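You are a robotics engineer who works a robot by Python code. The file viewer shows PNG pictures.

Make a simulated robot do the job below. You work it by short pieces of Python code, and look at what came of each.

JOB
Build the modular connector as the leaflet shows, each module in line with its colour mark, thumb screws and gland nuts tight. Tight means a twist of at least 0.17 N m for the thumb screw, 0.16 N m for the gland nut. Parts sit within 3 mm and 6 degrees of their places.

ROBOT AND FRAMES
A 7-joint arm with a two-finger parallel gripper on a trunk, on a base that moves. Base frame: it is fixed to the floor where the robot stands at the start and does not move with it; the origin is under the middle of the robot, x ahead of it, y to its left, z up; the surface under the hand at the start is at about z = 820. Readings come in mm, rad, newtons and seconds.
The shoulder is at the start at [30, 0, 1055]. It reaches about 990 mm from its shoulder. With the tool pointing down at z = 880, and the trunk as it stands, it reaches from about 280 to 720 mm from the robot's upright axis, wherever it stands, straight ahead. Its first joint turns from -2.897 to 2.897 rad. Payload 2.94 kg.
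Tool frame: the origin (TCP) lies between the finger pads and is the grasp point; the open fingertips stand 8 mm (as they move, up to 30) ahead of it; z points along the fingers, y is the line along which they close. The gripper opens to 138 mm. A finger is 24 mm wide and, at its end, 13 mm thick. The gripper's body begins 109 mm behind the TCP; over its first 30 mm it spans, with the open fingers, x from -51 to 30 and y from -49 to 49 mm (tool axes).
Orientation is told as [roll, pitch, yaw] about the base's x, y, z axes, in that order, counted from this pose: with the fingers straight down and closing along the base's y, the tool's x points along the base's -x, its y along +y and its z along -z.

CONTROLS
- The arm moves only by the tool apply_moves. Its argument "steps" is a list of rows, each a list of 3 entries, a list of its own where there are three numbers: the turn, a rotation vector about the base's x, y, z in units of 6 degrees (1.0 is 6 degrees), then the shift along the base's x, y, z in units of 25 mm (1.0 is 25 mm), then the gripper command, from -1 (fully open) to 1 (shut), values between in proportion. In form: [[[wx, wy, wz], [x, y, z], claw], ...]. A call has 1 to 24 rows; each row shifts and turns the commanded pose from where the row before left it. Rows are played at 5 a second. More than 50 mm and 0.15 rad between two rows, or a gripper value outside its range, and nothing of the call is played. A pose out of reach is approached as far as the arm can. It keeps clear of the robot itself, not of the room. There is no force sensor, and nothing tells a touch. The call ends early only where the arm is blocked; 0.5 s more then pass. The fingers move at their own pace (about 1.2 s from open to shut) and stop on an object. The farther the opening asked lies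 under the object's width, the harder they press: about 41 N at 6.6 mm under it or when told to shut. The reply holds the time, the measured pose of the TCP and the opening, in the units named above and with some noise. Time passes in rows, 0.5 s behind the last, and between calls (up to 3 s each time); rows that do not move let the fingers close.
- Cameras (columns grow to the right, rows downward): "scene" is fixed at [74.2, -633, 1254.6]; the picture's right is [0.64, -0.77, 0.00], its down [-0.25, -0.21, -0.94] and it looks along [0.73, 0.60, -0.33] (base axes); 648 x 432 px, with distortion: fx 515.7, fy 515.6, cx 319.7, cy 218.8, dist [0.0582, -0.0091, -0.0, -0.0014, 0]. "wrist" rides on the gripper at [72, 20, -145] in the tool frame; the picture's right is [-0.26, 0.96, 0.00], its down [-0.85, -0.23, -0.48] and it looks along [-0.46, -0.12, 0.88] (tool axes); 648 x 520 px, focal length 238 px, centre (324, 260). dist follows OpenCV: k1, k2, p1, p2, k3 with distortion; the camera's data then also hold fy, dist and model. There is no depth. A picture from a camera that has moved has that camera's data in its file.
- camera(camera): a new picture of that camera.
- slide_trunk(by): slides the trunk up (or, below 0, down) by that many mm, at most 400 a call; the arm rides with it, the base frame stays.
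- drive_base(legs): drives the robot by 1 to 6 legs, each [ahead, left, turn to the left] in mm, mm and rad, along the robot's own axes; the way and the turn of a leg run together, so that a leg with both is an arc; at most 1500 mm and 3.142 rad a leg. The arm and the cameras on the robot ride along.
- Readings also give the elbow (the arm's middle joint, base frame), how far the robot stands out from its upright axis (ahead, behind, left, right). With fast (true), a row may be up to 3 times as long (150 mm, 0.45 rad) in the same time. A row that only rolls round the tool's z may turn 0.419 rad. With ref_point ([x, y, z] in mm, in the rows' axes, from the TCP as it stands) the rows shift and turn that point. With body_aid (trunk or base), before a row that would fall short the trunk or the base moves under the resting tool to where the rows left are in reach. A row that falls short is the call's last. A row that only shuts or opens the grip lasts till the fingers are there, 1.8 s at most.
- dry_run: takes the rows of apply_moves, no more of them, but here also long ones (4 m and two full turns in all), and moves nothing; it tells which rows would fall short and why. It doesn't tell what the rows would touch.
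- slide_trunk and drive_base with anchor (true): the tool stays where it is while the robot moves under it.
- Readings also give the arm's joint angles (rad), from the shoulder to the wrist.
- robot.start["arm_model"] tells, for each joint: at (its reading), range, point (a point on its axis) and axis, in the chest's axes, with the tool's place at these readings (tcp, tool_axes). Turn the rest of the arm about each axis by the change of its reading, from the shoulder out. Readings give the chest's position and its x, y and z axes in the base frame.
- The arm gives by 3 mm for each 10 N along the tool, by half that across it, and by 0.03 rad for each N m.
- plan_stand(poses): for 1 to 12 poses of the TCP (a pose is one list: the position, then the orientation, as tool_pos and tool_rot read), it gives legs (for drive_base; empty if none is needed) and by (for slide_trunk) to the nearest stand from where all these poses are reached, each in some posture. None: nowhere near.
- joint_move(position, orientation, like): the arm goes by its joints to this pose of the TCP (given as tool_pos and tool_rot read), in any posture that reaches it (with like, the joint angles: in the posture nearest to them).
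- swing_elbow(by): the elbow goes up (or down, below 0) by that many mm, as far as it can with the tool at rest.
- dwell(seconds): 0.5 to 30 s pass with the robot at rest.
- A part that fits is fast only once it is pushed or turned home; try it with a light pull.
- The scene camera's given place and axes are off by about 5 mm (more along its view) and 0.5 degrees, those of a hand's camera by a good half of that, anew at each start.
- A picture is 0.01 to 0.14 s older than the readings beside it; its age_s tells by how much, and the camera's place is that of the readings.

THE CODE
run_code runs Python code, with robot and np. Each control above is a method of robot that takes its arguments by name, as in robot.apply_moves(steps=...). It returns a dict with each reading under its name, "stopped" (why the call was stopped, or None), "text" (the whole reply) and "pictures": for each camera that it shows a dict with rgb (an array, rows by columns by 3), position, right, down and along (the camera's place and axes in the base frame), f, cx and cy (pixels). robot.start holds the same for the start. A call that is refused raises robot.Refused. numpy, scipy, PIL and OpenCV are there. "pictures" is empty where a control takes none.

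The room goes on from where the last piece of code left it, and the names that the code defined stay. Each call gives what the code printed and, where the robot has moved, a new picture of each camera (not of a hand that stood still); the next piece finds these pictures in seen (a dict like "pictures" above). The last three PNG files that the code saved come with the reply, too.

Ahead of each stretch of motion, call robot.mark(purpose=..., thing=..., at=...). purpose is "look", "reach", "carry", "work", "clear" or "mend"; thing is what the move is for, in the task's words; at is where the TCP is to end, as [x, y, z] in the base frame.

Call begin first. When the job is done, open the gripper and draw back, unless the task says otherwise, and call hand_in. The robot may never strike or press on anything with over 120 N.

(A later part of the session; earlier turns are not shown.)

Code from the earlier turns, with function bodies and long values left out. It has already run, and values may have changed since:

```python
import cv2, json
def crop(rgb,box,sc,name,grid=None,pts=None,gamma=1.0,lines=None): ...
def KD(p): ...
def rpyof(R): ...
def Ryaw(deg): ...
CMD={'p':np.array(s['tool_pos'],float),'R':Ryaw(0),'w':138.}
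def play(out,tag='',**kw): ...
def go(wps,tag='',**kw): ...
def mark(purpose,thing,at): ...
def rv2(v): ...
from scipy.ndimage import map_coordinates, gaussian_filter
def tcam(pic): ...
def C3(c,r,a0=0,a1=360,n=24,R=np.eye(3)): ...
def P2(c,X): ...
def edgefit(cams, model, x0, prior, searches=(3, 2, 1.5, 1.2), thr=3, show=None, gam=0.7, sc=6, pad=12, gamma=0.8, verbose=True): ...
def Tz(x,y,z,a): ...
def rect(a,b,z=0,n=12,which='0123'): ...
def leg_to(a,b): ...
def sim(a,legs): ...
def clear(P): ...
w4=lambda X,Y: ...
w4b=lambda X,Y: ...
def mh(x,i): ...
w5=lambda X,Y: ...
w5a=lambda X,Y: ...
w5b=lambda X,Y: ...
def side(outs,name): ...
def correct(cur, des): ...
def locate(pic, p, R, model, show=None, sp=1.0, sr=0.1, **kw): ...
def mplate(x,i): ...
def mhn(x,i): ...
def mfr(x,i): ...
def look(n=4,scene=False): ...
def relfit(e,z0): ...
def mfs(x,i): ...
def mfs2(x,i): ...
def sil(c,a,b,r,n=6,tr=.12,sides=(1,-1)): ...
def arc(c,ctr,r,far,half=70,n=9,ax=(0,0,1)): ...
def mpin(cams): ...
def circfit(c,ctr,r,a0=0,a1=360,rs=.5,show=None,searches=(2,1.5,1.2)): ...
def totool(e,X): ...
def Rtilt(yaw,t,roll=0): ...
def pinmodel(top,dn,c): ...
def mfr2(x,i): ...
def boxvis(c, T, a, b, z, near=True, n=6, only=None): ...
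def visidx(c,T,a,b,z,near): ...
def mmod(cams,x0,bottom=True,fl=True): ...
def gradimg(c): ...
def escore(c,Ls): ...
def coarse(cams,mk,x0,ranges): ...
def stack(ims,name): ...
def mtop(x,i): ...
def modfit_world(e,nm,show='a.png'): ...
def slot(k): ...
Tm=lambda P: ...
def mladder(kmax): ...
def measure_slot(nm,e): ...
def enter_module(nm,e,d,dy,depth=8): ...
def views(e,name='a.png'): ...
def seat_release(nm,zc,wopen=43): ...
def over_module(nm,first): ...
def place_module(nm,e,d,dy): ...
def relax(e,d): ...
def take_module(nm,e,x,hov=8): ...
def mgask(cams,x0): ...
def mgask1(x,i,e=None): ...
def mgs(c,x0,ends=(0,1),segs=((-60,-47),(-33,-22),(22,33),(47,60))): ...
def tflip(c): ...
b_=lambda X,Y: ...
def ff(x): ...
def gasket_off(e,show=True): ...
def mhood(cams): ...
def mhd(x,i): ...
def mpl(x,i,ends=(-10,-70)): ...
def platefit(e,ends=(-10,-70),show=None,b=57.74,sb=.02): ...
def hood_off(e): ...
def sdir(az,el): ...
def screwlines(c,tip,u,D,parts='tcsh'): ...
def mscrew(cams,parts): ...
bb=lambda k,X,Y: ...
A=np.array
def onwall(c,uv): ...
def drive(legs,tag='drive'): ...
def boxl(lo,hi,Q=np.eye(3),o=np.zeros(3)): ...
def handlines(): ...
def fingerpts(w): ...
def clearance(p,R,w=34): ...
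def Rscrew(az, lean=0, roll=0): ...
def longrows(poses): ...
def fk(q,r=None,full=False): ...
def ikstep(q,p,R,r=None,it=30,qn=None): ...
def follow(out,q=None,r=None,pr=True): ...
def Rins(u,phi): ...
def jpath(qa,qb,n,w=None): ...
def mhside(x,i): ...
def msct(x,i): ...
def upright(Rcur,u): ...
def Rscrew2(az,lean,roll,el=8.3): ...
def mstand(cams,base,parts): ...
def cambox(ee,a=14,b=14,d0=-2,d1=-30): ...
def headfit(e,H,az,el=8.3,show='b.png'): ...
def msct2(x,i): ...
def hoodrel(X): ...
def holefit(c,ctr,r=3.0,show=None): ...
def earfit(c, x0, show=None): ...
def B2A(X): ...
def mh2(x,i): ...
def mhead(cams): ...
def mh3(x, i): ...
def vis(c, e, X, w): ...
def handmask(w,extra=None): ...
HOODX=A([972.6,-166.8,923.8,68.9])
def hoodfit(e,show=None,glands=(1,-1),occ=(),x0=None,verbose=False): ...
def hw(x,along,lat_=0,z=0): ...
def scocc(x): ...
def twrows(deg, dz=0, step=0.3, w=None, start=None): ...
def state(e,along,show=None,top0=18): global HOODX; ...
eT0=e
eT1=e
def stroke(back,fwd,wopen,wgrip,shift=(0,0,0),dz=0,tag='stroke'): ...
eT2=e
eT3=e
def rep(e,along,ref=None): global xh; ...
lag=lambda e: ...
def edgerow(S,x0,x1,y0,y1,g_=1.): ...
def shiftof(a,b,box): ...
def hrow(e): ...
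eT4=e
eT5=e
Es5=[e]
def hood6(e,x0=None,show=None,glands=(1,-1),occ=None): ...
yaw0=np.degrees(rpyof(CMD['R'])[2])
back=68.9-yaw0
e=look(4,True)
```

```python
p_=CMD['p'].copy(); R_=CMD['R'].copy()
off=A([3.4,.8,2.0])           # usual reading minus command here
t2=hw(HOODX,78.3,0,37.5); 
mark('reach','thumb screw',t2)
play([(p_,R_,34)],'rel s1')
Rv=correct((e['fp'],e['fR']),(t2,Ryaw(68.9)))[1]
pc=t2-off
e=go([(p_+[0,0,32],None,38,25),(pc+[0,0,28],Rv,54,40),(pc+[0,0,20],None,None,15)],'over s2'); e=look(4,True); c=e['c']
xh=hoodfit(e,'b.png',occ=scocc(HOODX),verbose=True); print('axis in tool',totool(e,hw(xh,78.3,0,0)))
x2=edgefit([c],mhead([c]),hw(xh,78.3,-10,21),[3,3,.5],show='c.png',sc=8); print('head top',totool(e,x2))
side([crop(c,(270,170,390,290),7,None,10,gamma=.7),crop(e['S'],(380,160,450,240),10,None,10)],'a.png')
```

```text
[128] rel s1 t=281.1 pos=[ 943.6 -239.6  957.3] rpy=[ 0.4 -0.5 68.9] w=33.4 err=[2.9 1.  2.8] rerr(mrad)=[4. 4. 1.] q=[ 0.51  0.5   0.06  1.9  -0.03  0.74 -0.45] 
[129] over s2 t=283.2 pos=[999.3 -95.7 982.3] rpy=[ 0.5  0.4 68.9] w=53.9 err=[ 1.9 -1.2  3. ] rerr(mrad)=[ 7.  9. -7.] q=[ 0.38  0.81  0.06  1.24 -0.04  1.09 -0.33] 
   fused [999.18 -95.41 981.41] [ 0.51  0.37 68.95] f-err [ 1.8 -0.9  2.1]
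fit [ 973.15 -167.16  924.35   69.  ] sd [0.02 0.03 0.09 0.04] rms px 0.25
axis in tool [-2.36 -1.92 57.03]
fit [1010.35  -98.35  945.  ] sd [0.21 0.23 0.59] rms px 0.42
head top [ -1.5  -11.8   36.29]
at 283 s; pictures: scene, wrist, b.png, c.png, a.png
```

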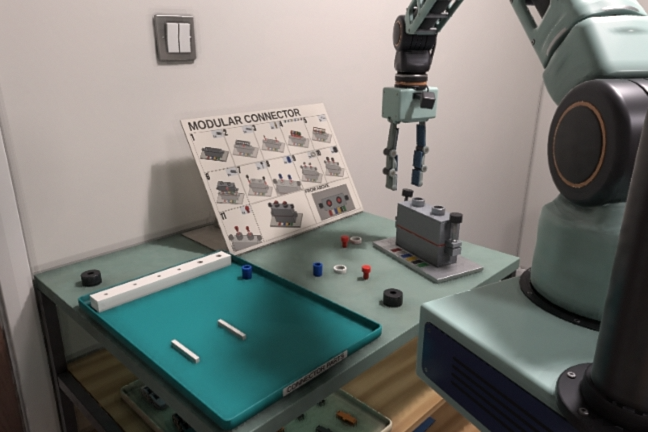

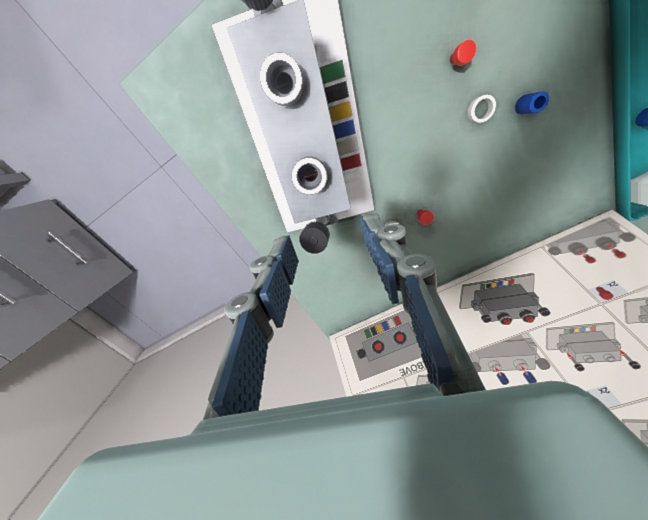

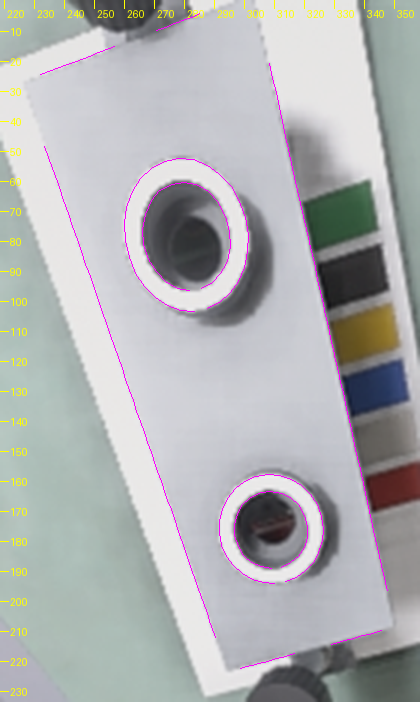

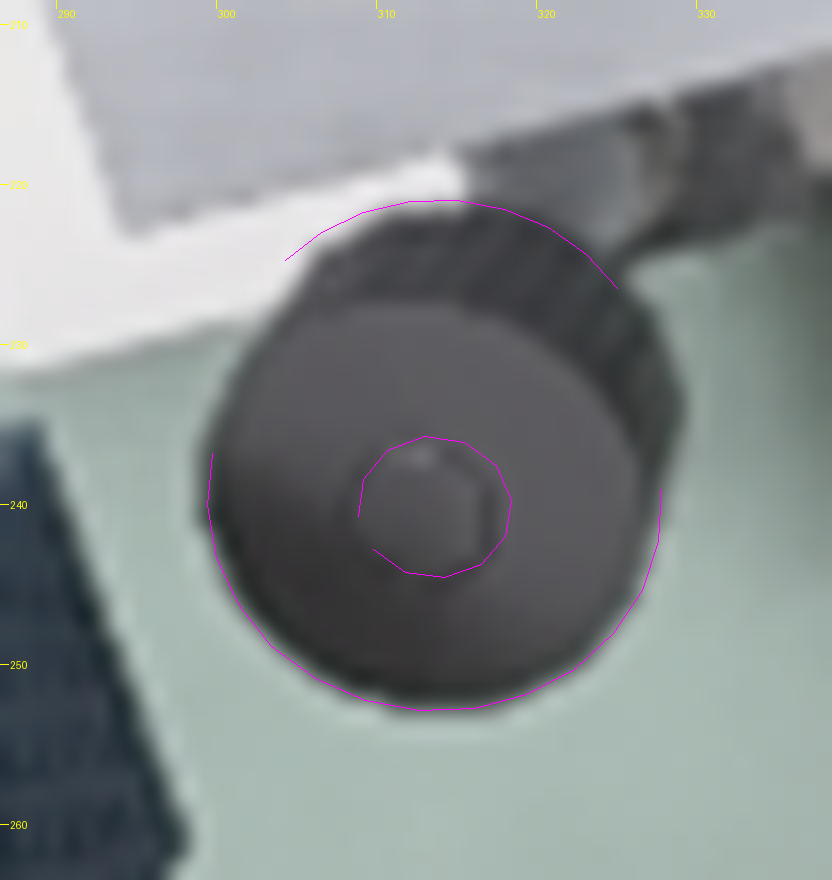

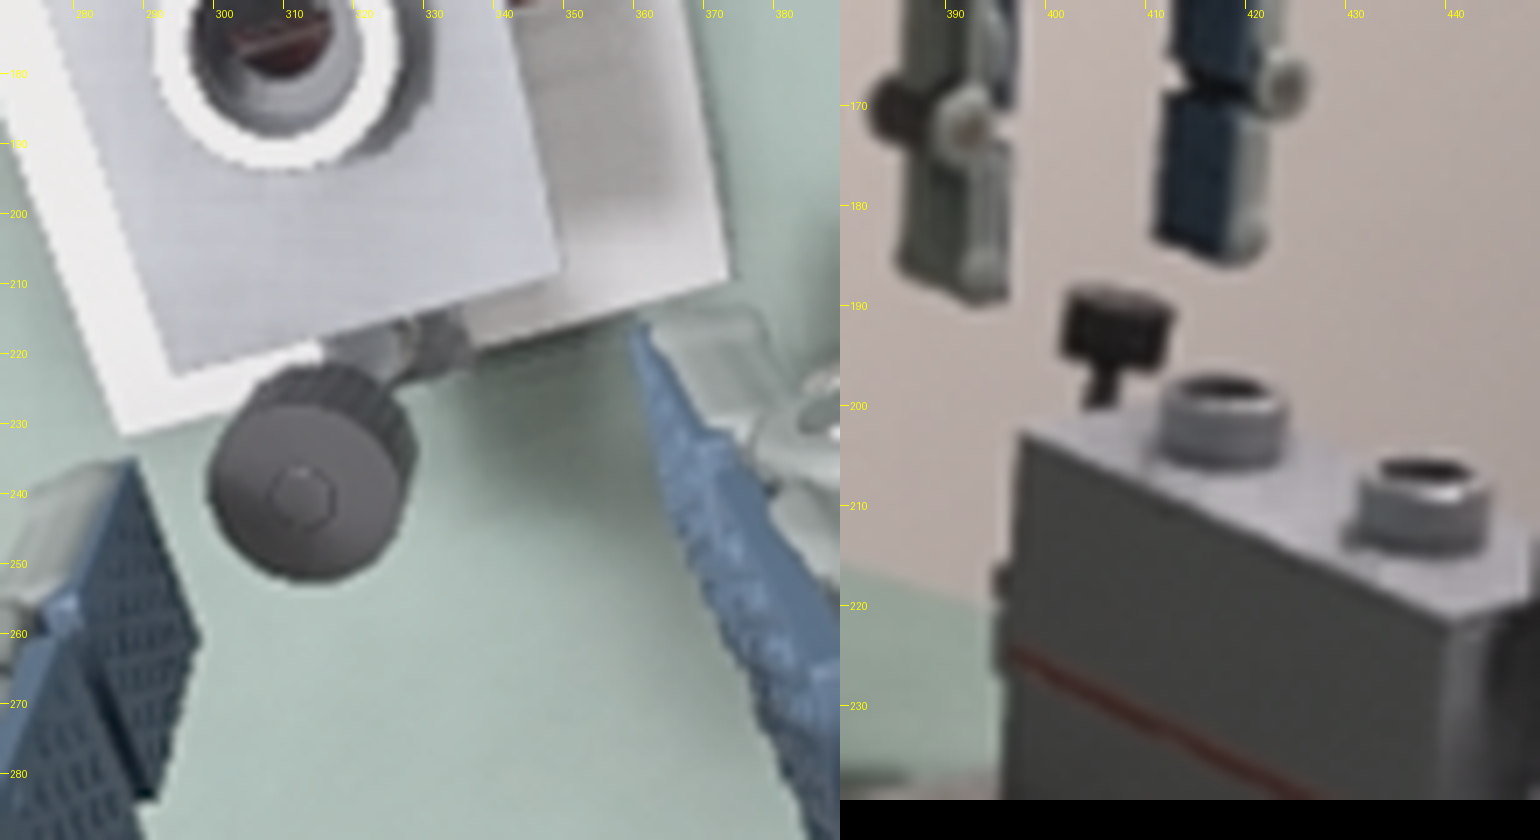

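```python
t2=hw(xh,78.3,0,36.5)
pc,Rc=correct((e['fp'],e['fR']),(t2,Ryaw(68.9))); print(pc-CMD['p'])
e=go([(pc+[0,0,14],Rc,None,10),(pc,None,None,10)],'on s2')
mark('work','thumb screw',t2)
e=play([(pc,Rc,w) for w in(47,42,37,33,29,25.5)],'right s2'); e=look(4,True); c=e['c']
xh=hoodfit(e,None,occ=scocc(HOODX),verbose=True); print('axis in tool',totool(e,hw(xh,78.3,0,0)),totool(e,hw(xh,78.3,0,-50)))
x2=edgefit([c],mhead([c]),hw(xh,78.3,0,20),[3,3,2],show='c.png',sc=8); print('head top',totool(e,x2),x2[2]-xh[2])
side([crop(c,(285,195,375,285),8,None,10,gamma=.7),crop(e['S'],(380,160,450,240),10,None,10)],'a.png')
```

```text
[  2.03   1.35 -20.56]
[130] on s2 t=284.3 pos=[1001.1  -93.9  962.2] rpy=[-0.1  0.2 68.9] w=53.9 err=[ 1.7 -0.7  3.5] rerr(mrad)=[ 3.  8. -6.] q=[ 0.37  0.84  0.05  1.26 -0.05  1.05 -0.33] 
[131] right s2 t=286.3 pos=[1001.5  -93.6  962.6] rpy=[-0.5 -0.3 68.9] w=25.6 err=[ 2.1 -0.4  3.9] rerr(mrad)=[ 9. -1. -6.] q=[ 0.37  0.83  0.05  1.26 -0.05  1.04 -0.33] 
   fused [1001.88  -93.66  962.32] [-0.37 -0.24 68.93] f-err [ 2.5 -0.5  3.6]
fit [ 973.11 -167.19  924.92   69.01] sd [0.02 0.03 0.1  0.04] rms px 0.28
axis in tool [ 0.81  0.76 37.39] [ 1.02  1.08 87.39]
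fit [1001.19  -94.84  942.7 ] sd [0.21 0.29 0.74] rms px 0.3
head top [ 1.43  0.35 19.61] 17.779502209789598
at 286 s; pictures: scene, wrist, c.png, a.png
```

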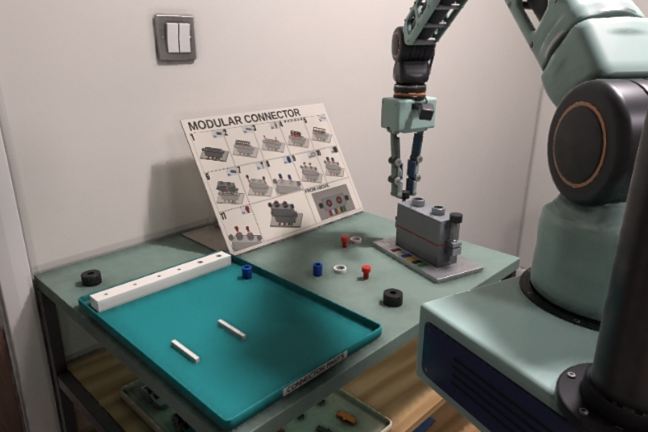

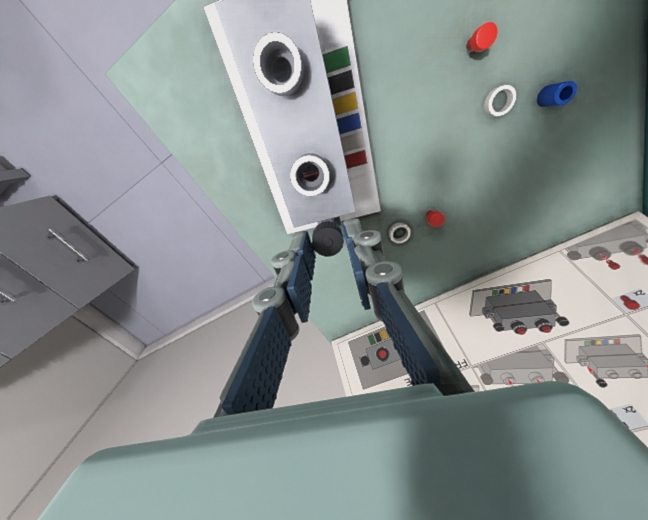

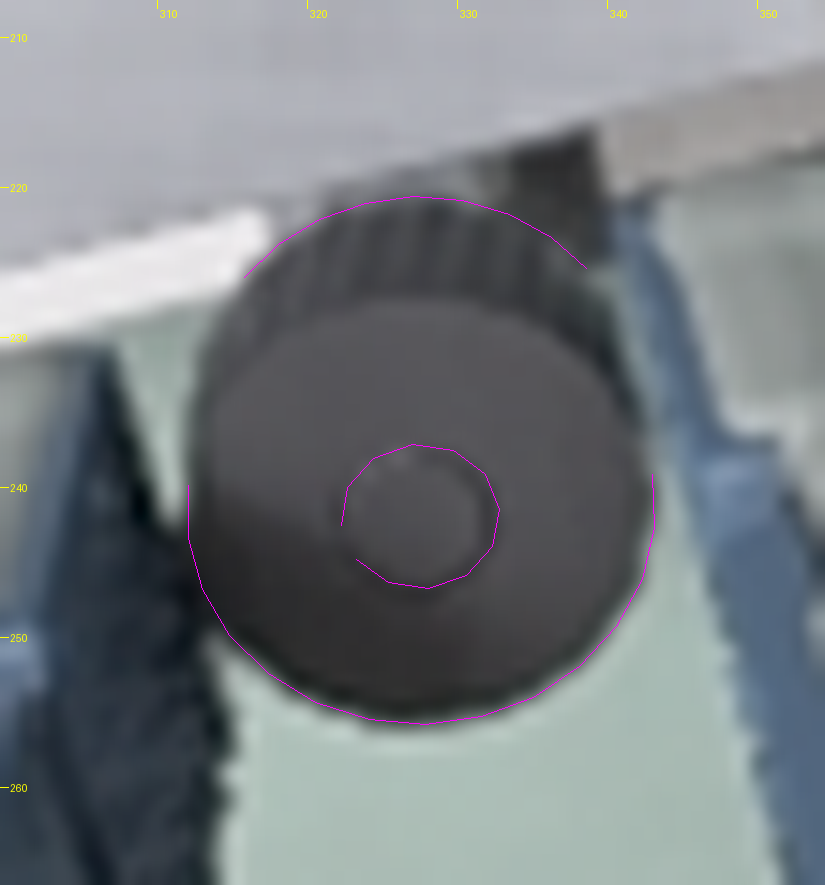

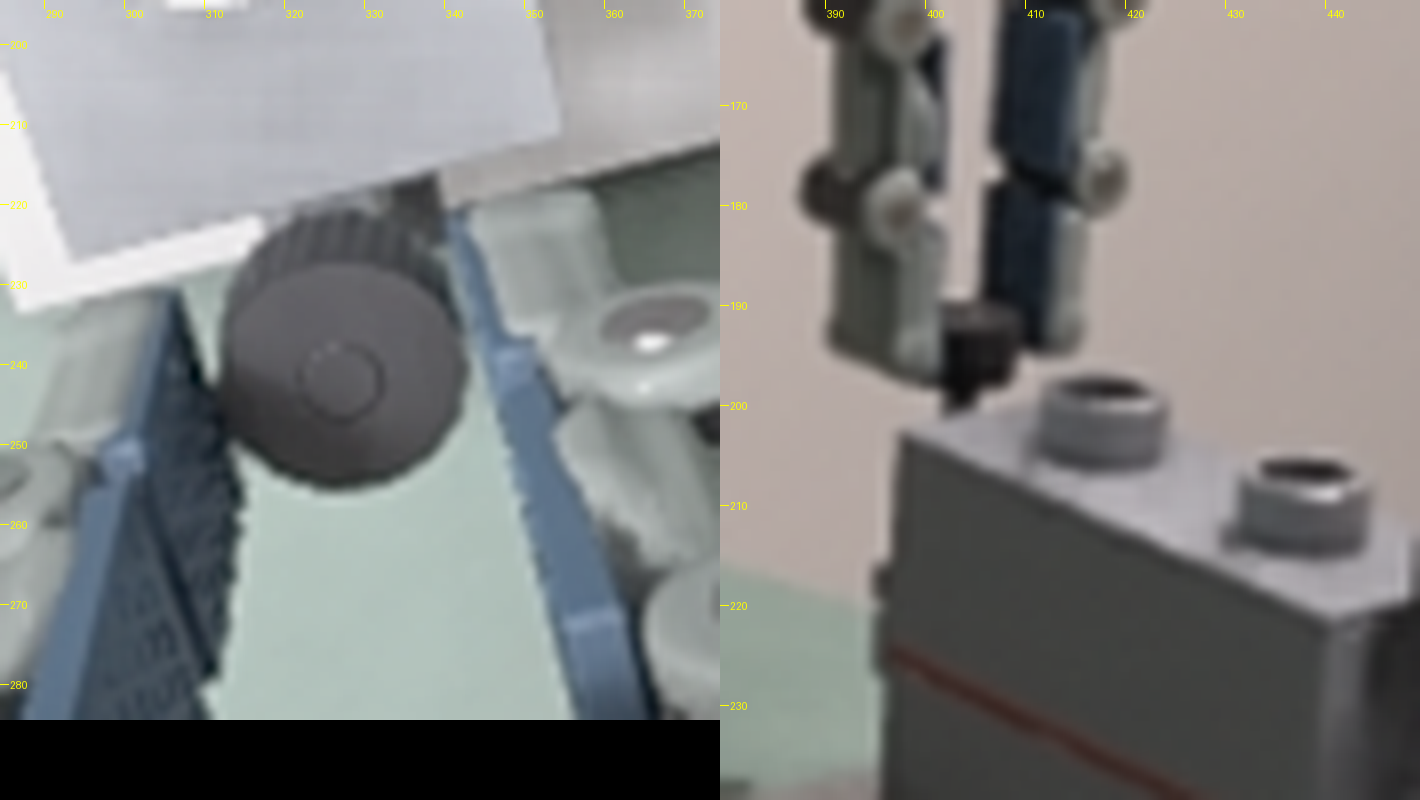

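```python
def hrow(e): return edgerow(e['S'],402,404,185,192,1.5),edgerow(e['S'],402,404,194,199,1.5)
eU0=e; print(np.round(hrow(e),2))
pc=CMD['p']+e['fR']@A([.7,.5,2.0]); R_=CMD['R'].copy()
st=dict(p=pc+R_[:,2]*1.5,R=R_,w=19.5)
e=play([(pc,R_,25.5),(pc,R_,19.5),(st['p'],R_,19.5)]+twrows(200,.6,start=st),'s2 1'); e=look(4,True); rep(e,78.3)
side([crop(e['c'],(290,200,370,280),9,None,10,gamma=.6),crop(e['S'],(380,170,430,230),10,None,10),crop(eU0['S'],(380,170,430,230),10,None,10)],'a.png')
```

```text
[190.  199.5]
[132] s2 1 t=290.1 pos=[1000.3  -95.2  959.7] rpy=[   0.9   -0.6 -130.9] w=23.3 err=[ 1.6 -1.5  5.1] rerr(mrad)=[-11.   5.  -3.] q=[-0.04  0.96 -0.7   1.25  0.6   1.16  2.79] 
   fused [1000.05  -94.9   959.36] [   0.78   -0.61 -130.9 ] f-err [ 1.3 -1.2  4.7]
   hood top in tool [ 1.7  -0.76 35.51] hood [ 972.5  -166.76  923.82   68.88] yaw lag(mrad) vision -1.6 fused -2.7 cmd above hood 30.84
   head rows [189.86 199.23]
at 290 s; pictures: scene, wrist, a.png
```

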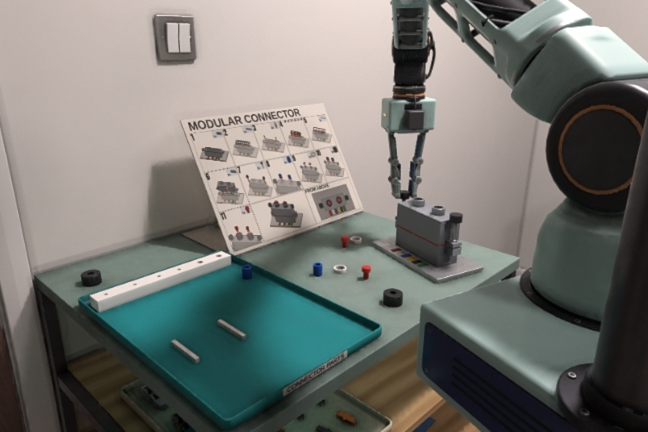

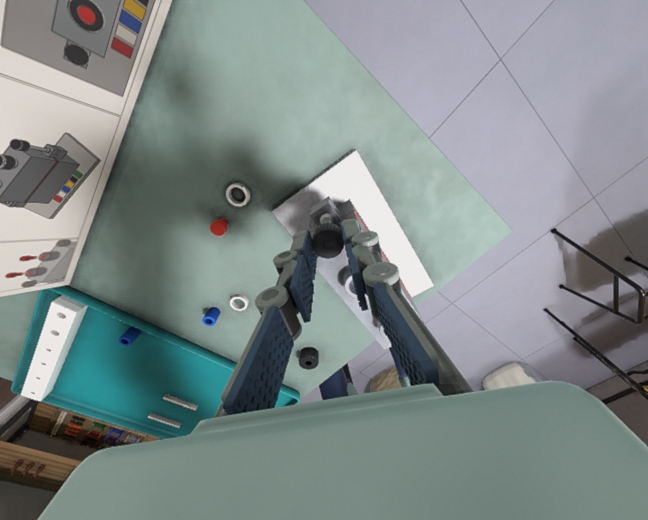

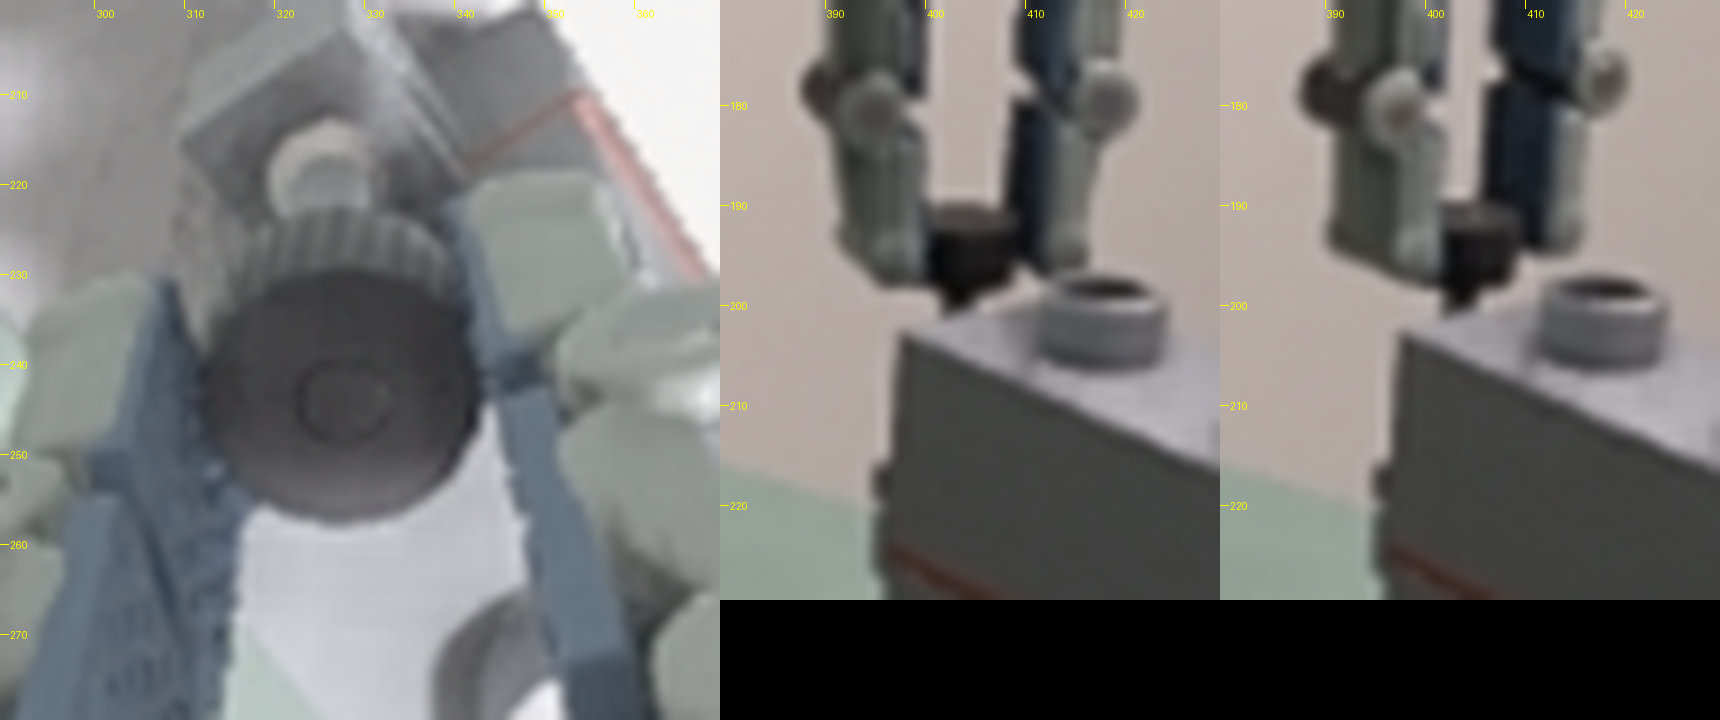

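```python
def hrow(e): return edgerow(e['S'],403,405,185,192,1.5),edgerow(e['S'],405,406,194,201,1.5)
eU1=e; print(np.round(hrow(eU0),2),np.round(hrow(e),2))
e=stroke(350,350,32,19.5,shift=(.5,.6,1.0),dz=1.6,tag='s2 2'); e=look(4,True); rep(e,78.3)
side([crop(e['c'],(290,200,370,280),9,None,10,gamma=.6),crop(e['S'],(380,170,430,230),10,None,10),crop(eU1['S'],(380,170,430,230),10,None,10)],'a.png')
```

```text
[189.54 199.15] [189.84 199.38]
[133] s2 2 back t=294.2 pos=[1001.5  -94.4  961.4] rpy=[   1.    -0.1 -140.7] w=31.5 err=[ 2.3 -1.3  5.8] rerr(mrad)=[-7. -2.  1.] q=[ 0.68  0.93  0.61  1.25 -0.55  1.13 -2.66] 
[134] s2 2 turn t=299.1 pos=[1001.7  -92.9  959.1] rpy=[   0.9   -0.2 -131.5] w=23.8 err=[2.4 0.2 5.1] rerr(mrad)=[ -5.  -1. -13.] q=[-0.05  0.95 -0.7   1.25  0.6   1.14  2.8 ] 
   fused [1001.36  -92.08  958.59] [   0.86   -0.23 -131.52] f-err [2.1 1.  4.6]
   hood top in tool [-1.69 -0.34 34.63] hood [ 971.84 -166.52  923.96   68.69] yaw lag(mrad) vision -9.0 fused -13.4 cmd above hood 30.24
   head rows [190.3  199.81]
at 299 s; pictures: scene, wrist, a.png
```

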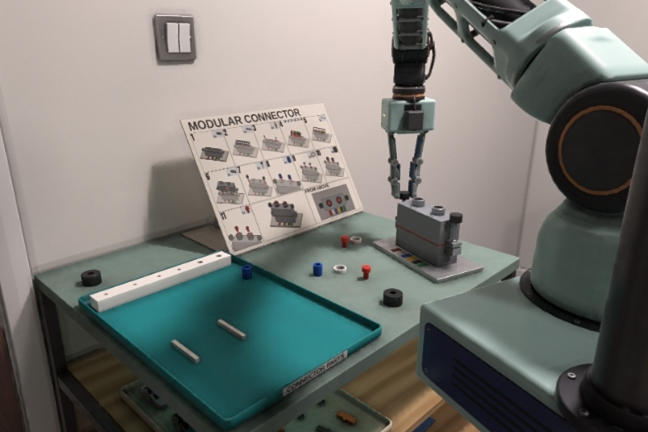

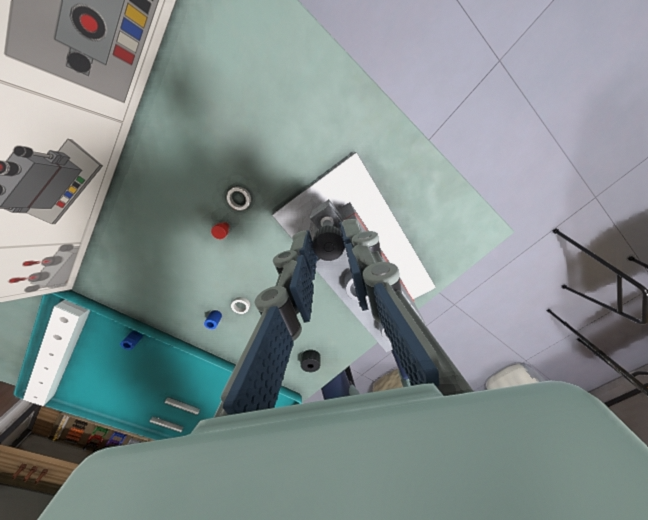

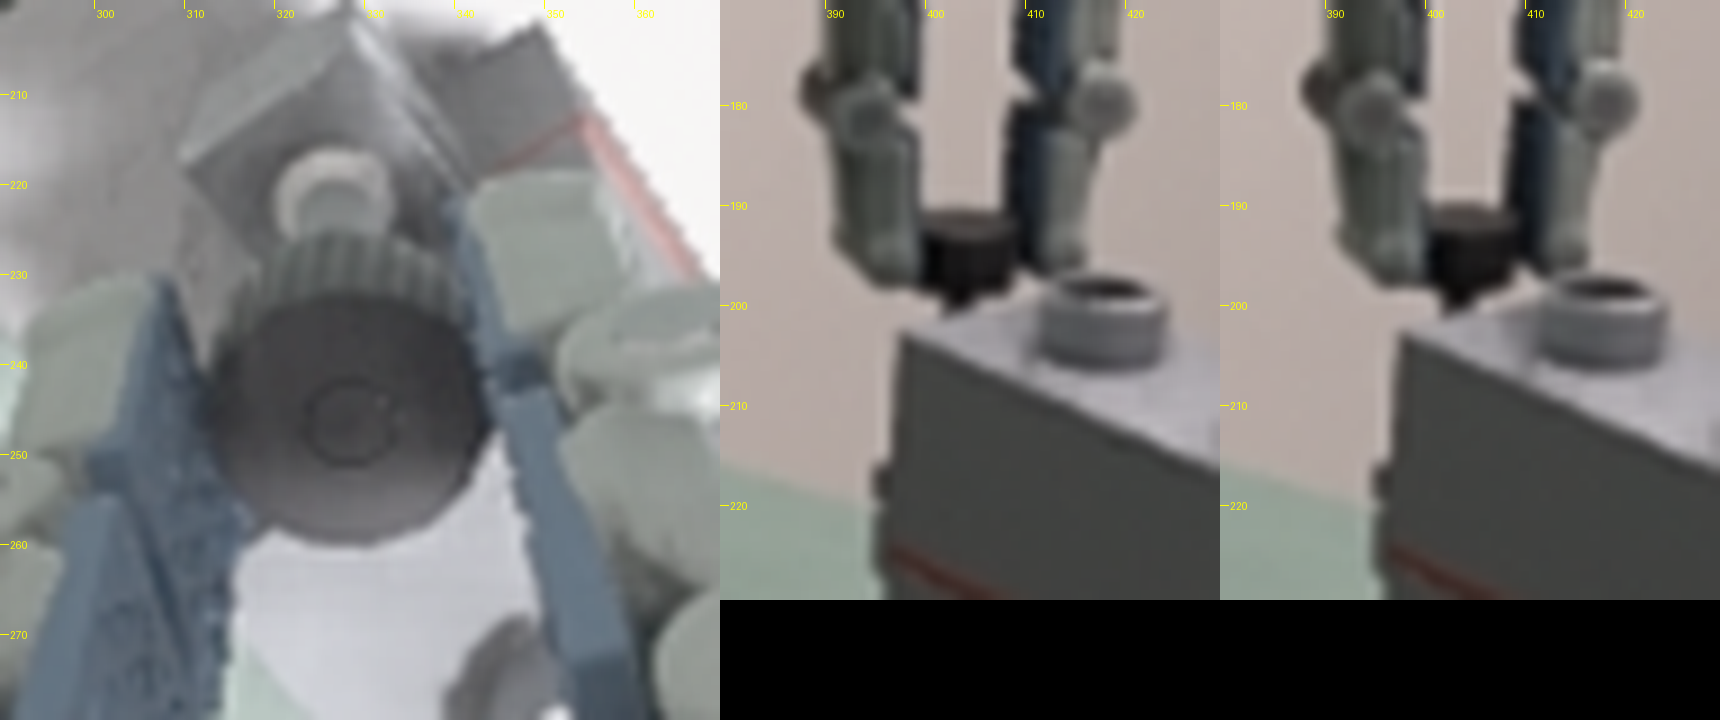

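```python
eU2=e
e=stroke(350,350,32,19.5,shift=(-.3,-.3,.3),dz=.8,tag='s2 3'); e=look(4,True); rep(e,78.3); eU3=e
e=stroke(350,350,32,19.5,shift=(0,0,.5),dz=.8,tag='s2 4'); e=look(4,True); rep(e,78.3); eU4=e
side([crop(e['c'],(290,200,370,280),9,None,10,gamma=.6),crop(e['S'],(380,170,430,230),10,None,10),crop(eU2['S'],(380,170,430,230),10,None,10)],'a.png')
print([shiftof(eT0['S'],e['S'],bx).round(2) for bx in[(413,196,427,206),(394,201,402,208),(430,203,446,213)]])
```

```text
[135] s2 3 back t=303.2 pos=[1002.2  -92.5  959.5] rpy=[   0.7   -0.1 -140.8] w=32.0 err=[3.2 0.9 5.2] rerr(mrad)=[-4.  2. -1.] q=[ 0.67  0.92  0.59  1.25 -0.53  1.12 -2.67] 
[136] s2 3 turn t=307.8 pos=[1001.5  -94.6  958.7] rpy=[   1.    -0.5 -131.3] w=24.1 err=[ 2.5 -1.2  5.2] rerr(mrad)=[-11.   2.  -9.] q=[-0.04  0.96 -0.69  1.25  0.59  1.15  2.8 ] 
   fused [1001.47  -92.81  958.41] [   0.9    -0.53 -131.26] f-err [2.5 0.6 4.9]
   hood top in tool [-1.03 -0.89 34.42] hood [ 971.68 -166.47  923.99   68.54] yaw lag(mrad) vision -1.8 fused -8.9 cmd above hood 29.74
   head rows [190.64 200.46]
[137] s2 4 back t=311.9 pos=[1002.   -93.   959.3] rpy=[   1.1   -0.1 -140.8] w=32.2 err=[3.  0.4 5.3] rerr(mrad)=[-9. -2. -0.] q=[ 0.66  0.92  0.59  1.25 -0.54  1.13 -2.66] 
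[138] s2 4 turn t=316.3 pos=[1001.6  -94.4  958.2] rpy=[   0.8   -0.5 -130.9] w=23.2 err=[ 2.6 -1.   5. ] rerr(mrad)=[-8.  3. -3.] q=[-0.04  0.95 -0.69  1.25  0.59  1.15  2.8 ] 
   fused [1001.81  -93.64  958.  ] [   0.86   -0.43 -130.89] f-err [ 2.8 -0.2  4.8]
   hood top in tool [-1.62 -0.43 33.6 ] hood [ 972.51 -168.17  924.42   68.94] yaw lag(mrad) vision -2.3 fused -2.6 cmd above hood 29.44
   head rows [190.96 201.54]
[array([-0.02, -0.08]), array([ 0.07, -0.16]), array([-0.56, -0.03])]
at 316 s; pictures: scene, wrist, a.png
```

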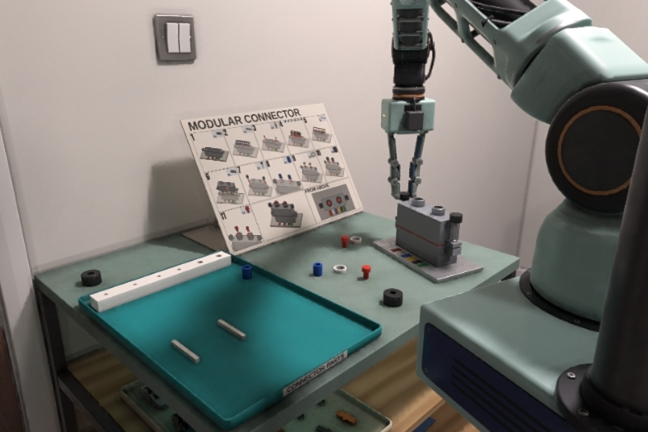

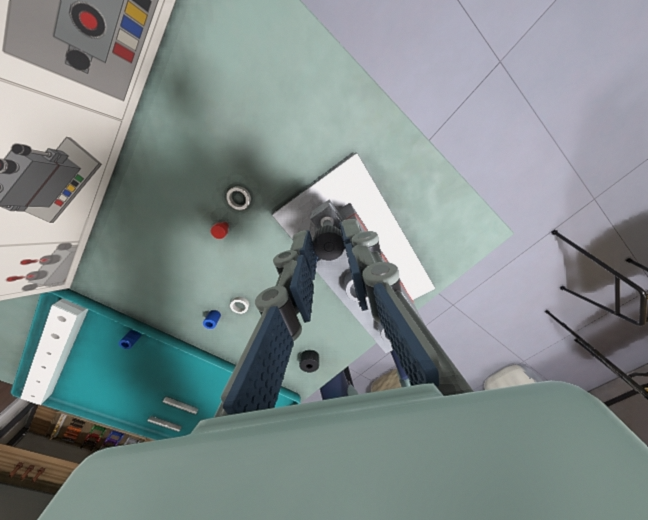

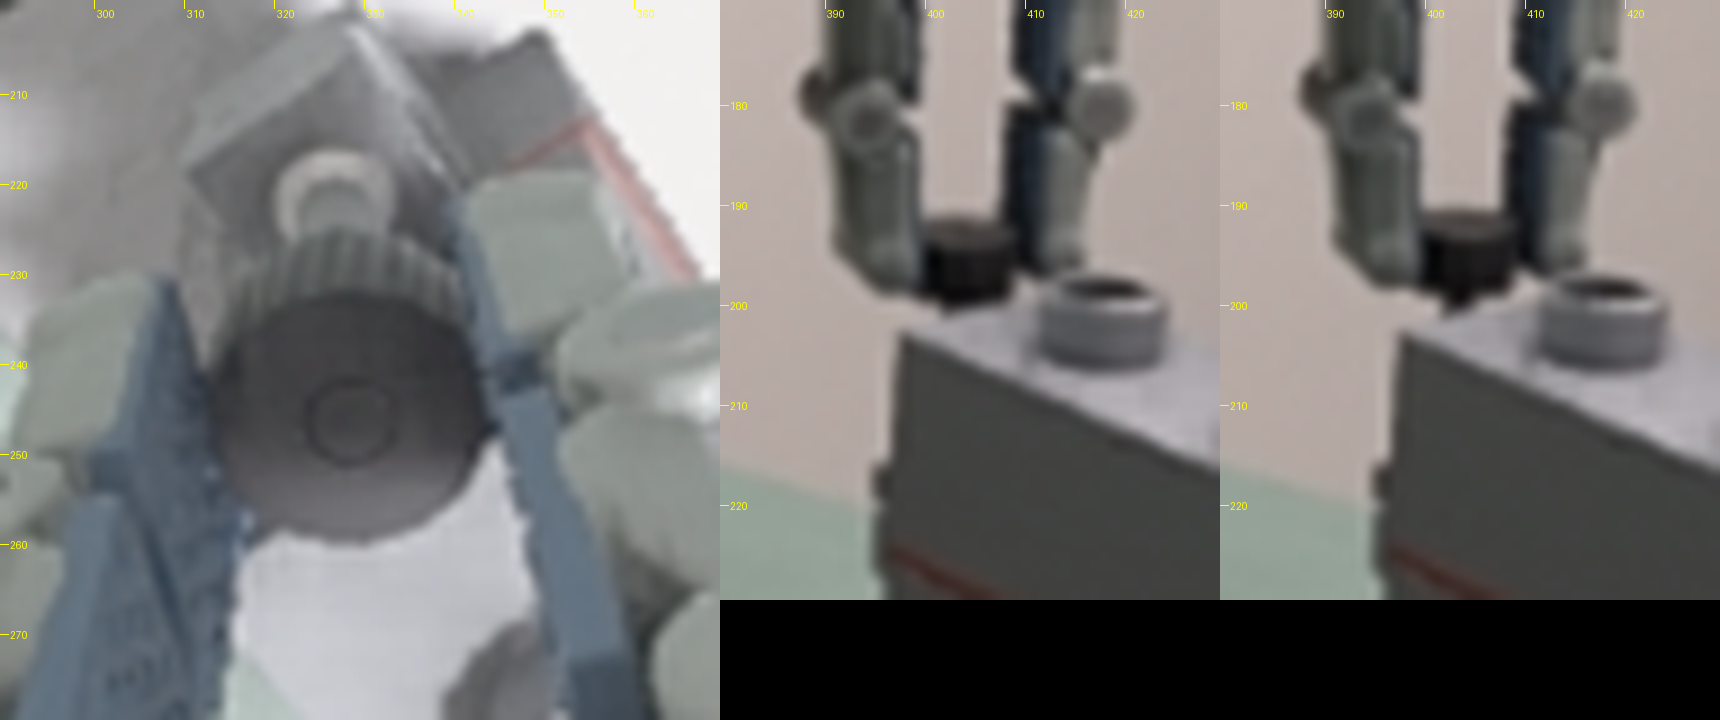

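```python
def knurl(e,top=None,r=11.8):
    # brightness round the head's side that faces the camera, in the tool frame
    ct=tcam(e['W']); im=gaussian_filter(e['W']['rgb'].astype(float).mean(2),.4)
    x=edgefit([ct],lambda x,i:[arc(ct,A(x),11.5,True,80,15,ax=(0,0,1)),arc(ct,A(x)+[0,0,14],11.5,False,45,9,ax=(0,0,1))],top if top is not None else [0,0,18.5],[3,.7,.4],searches=(4,3,2,1.2),verbose=False)
    a=np.radians(np.arange(-30,56,1.)); pr=0
    for dz in(4,6,8,10):
        U=P2(ct,np.c_[x[0]+r*np.cos(a),x[1]+r*np.sin(a),0*a+x[2]+dz]); pr=pr+map_coordinates(im,[U[:,1],U[:,0]],order=3)
    pr=pr/gaussian_filter(pr,7)-1; win=np.hanning(len(a))
    N=np.arange(16,48); F=A([(pr*win*np.exp(-1j*n*a)).sum() for n in N])/win.sum()
    return x,N,F
for x in(eU1,eU2,eU3,eU4,eT0,eT1,eT2,eT3):
    p,N,F=knurl(x); k=np.abs(F).argmax(); print(p.round(1),N[k],np.abs(F[k]).round(3),np.degrees(np.angle(F[N==28][0])).round(0),x['w'])
```

```text
[ 0.6  0.  18. ] 28 0.041 165.0 23.3
[-1.7  0.1 18.2] 28 0.042 52.0 23.8
[-1.7  0.1 17.8] 28 0.041 36.0 24.1
[-1.6  0.1 18.3] 28 0.044 -31.0 23.2
[-0.  -0.2 18.5] 28 0.034 74.0 24.1
[-0.2  0.  18.3] 27 0.038 145.0 24.1
[-2.2 -0.2 18.3] 28 0.036 36.0 23.2
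[ 0.6 -0.1 18.8] 28 0.038 -153.0 23.7
at 316 s; pictures: none, as the robot has not moved
```

```python
def kph(e,top=None):
    p,N,F=knurl(e,top); return p,float(np.degrees(np.angle(F[N==28][0])))
def tw_report(e,prev=None):
    p,ph=kph(e); d=None if prev is None else (ph-prev+180)%360-180
    print('   head',p.round(1),'phase',round(ph),'d',None if d is None else round(d),'w',e['w'],'lag',round(lag(e),1),'rows',np.round(hrow(e),2),'hood',[shiftof(eT0['S'],e['S'],bx).round(2) for bx in[(413,196,427,206),(452,240,463,247)]])
    return ph,d
e=stroke(350,118,32,19.5,shift=(-.3,-.3,.3),dz=.3,tag='s2 5'); e=look(4,True); ph,d=tw_report(e); Es=[e]
for k in range(4):
    e=play(twrows(57.86,.1,.3),'s2 5b'); e=look(4,True); ph,d=tw_report(e,ph); Es.append(e)
    if lag(e)>5: break
side([crop(x['c'],(300,210,355,265),6,None,10,gamma=.6) for x in Es],'a.png')
```

```text
[139] s2 5 back t=320.4 pos=[1001.4  -91.5  958.9] rpy=[   1.2   -0.2 -140.7] w=31.6 err=[2.7 2.2 5.4] rerr(mrad)=[-11.  -2.   1.] q=[ 0.66  0.92  0.59  1.25 -0.53  1.13 -2.66] 
[140] s2 5 turn t=322.6 pos=[1001.6  -95.6  959.8] rpy=[  0.1   0.4 100.6] w=23.6 err=[ 2.9 -1.9  6.6] rerr(mrad)=[  0.   9. -11.] q=[ 0.45  0.85  0.18  1.26 -0.16  1.06 -0.81] 
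   fused [1001.91  -95.6   958.63] [  0.13   0.4  100.55] f-err [ 3.2 -1.9  5.4]
   head [-0.6  0.3 18.8] phase -99 d None w 23.6 lag -12.2 rows [189.96 263.43] hood [array([-0.15, -0.04]), array([-1.48, -2.26])]
[141] s2 5b t=323.9 pos=[1000.8  -94.5  959.1] rpy=[-0.2 -0.1 42.9] w=23.6 err=[ 2.1 -0.8  6. ] rerr(mrad)=[ 6.  4. -9.] q=[ 0.31  0.83 -0.05  1.27  0.04  1.03  0.08] 
   fused [1000.22  -94.18  958.28] [-0.22 -0.09 42.87] f-err [ 1.6 -0.5  5.1]
   head [-0.4  0.  18.9] phase -133 d -34 w 23.6 lag -9.1 rows [191.07 202.1 ] hood [array([-0.05, -0.  ]), array([ 0.3 , -0.07])]
[142] s2 5b t=325.2 pos=[1001.1  -94.   959.3] rpy=[ -0.2  -1.  -14.9] w=23.5 err=[ 2.4 -0.3  6.3] rerr(mrad)=[-1. -7. -7.] q=[ 0.17  0.85 -0.28  1.27  0.22  1.04  0.98] 
   fused [1000.87  -94.23  958.35] [ -0.21  -1.01 -14.84] f-err [ 2.2 -0.5  5.3]
   head [ 0.3  0.2 18.7] phase 149 d -78 w 23.5 lag -6.6 rows [191.92 194.48] hood [array([-0.12,  0.02]), array([ 0.13, -0.06])]
[143] s2 5b t=326.5 pos=[1000.9  -92.5  957.5] rpy=[  0.3  -0.7 -72.8] w=23.9 err=[2.2 1.2 4.6] rerr(mrad)=[-3.  0. -9.] q=[ 0.06  0.9  -0.49  1.26  0.41  1.09  1.88] 
   fused [1000.86  -92.31  957.92] [  0.24  -0.7  -72.82] f-err [2.2 1.4 5. ]
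   head [-0.9  0.1 18.2] phase 46 d -103 w 23.9 lag -8.6 rows [188.25 211.38] hood [array([-0.28,  0.03]), array([-1.6 , -2.32])]
[144] s2 5b t=327.8 pos=[999.5 -94.5 959.4] rpy=[   1.    -0.2 -130.4] w=23.9 err=[ 0.8 -0.8  6.6] rerr(mrad)=[-7. -2. -4.] q=[-0.05  0.95 -0.69  1.25  0.59  1.14  2.79] 
   fused [1000.66  -93.41  958.98] [   0.99   -0.23 -130.35] f-err [2.  0.3 6.1]
   head [-0.9  0.1 18.7] phase -177 d 138 w 23.9 lag -2.8 rows [191.11 202.13] hood [array([-0.16,  0.01]), array([-1.45, -2.31])]
at 328 s; pictures: scene, wrist, a.png
```

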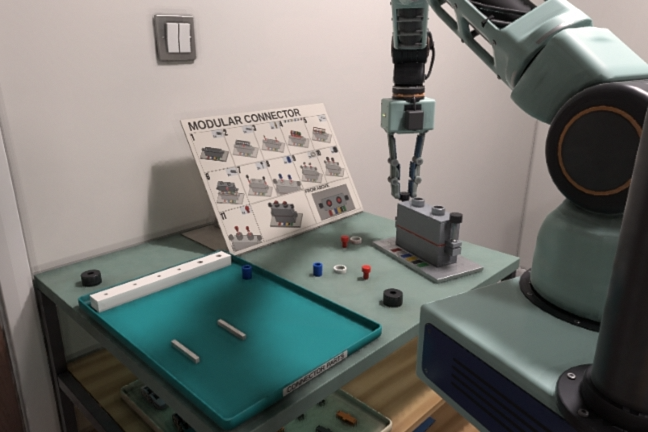

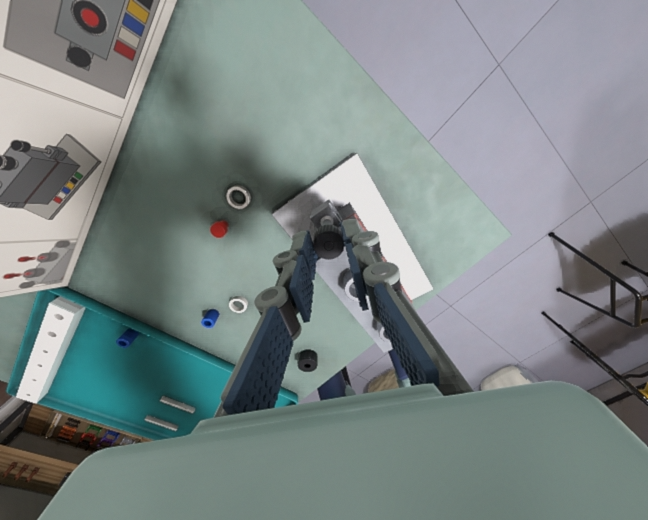

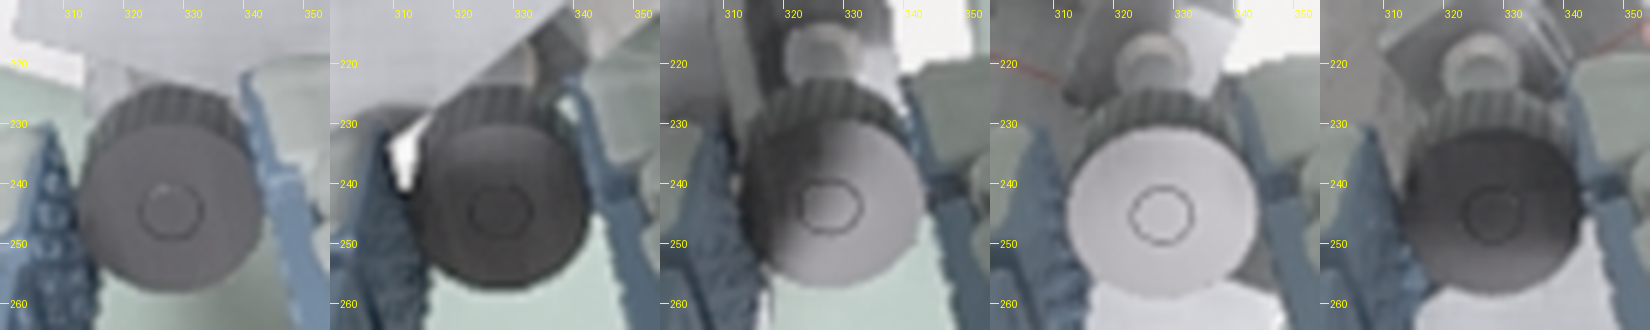

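```python
eU5=e
print([shiftof(eU4['S'],x['S'],(400,188,407,194)).round(2) for x in(eU1,eU2,eU3,e)])
e=play(twrows(6.43,0,.3),'s2 5c'); e=look(4,True); ph,d=tw_report(e,ph)
side([crop(x['c'],(300,205,355,265),12,None,10,gamma=.6) for x in(eU5,e)],'a.png')
side([crop(x['S'],(388,182,470,272),8,None,10,gamma=.7) for x in(eU4,e)],'b.png')
```

```text
[array([ 0.74, -1.3 ]), array([-0.02, -0.73]), array([-0.11, -0.43]), array([-0.01,  0.31])]
[145] s2 5c t=328.4 pos=[999.8 -94.4 959.3] rpy=[   1.    -0.2 -137.1] w=23.6 err=[ 1.1 -0.7  6.5] rerr(mrad)=[-8. -1. -8.] q=[-0.06  0.96 -0.72  1.25  0.61  1.15  2.9 ] 
   fused [1000.98  -93.17  958.67] [   1.02   -0.22 -137.04] f-err [2.3 0.5 5.8]
   head [-1.1  0.1 18.6] phase 13 d -171 w 23.6 lag -7.3 rows [191.1  202.12] hood [array([-0.14,  0.02]), array([-0.58, -2.42])]
at 328 s; pictures: scene, wrist, a.png, b.png
```

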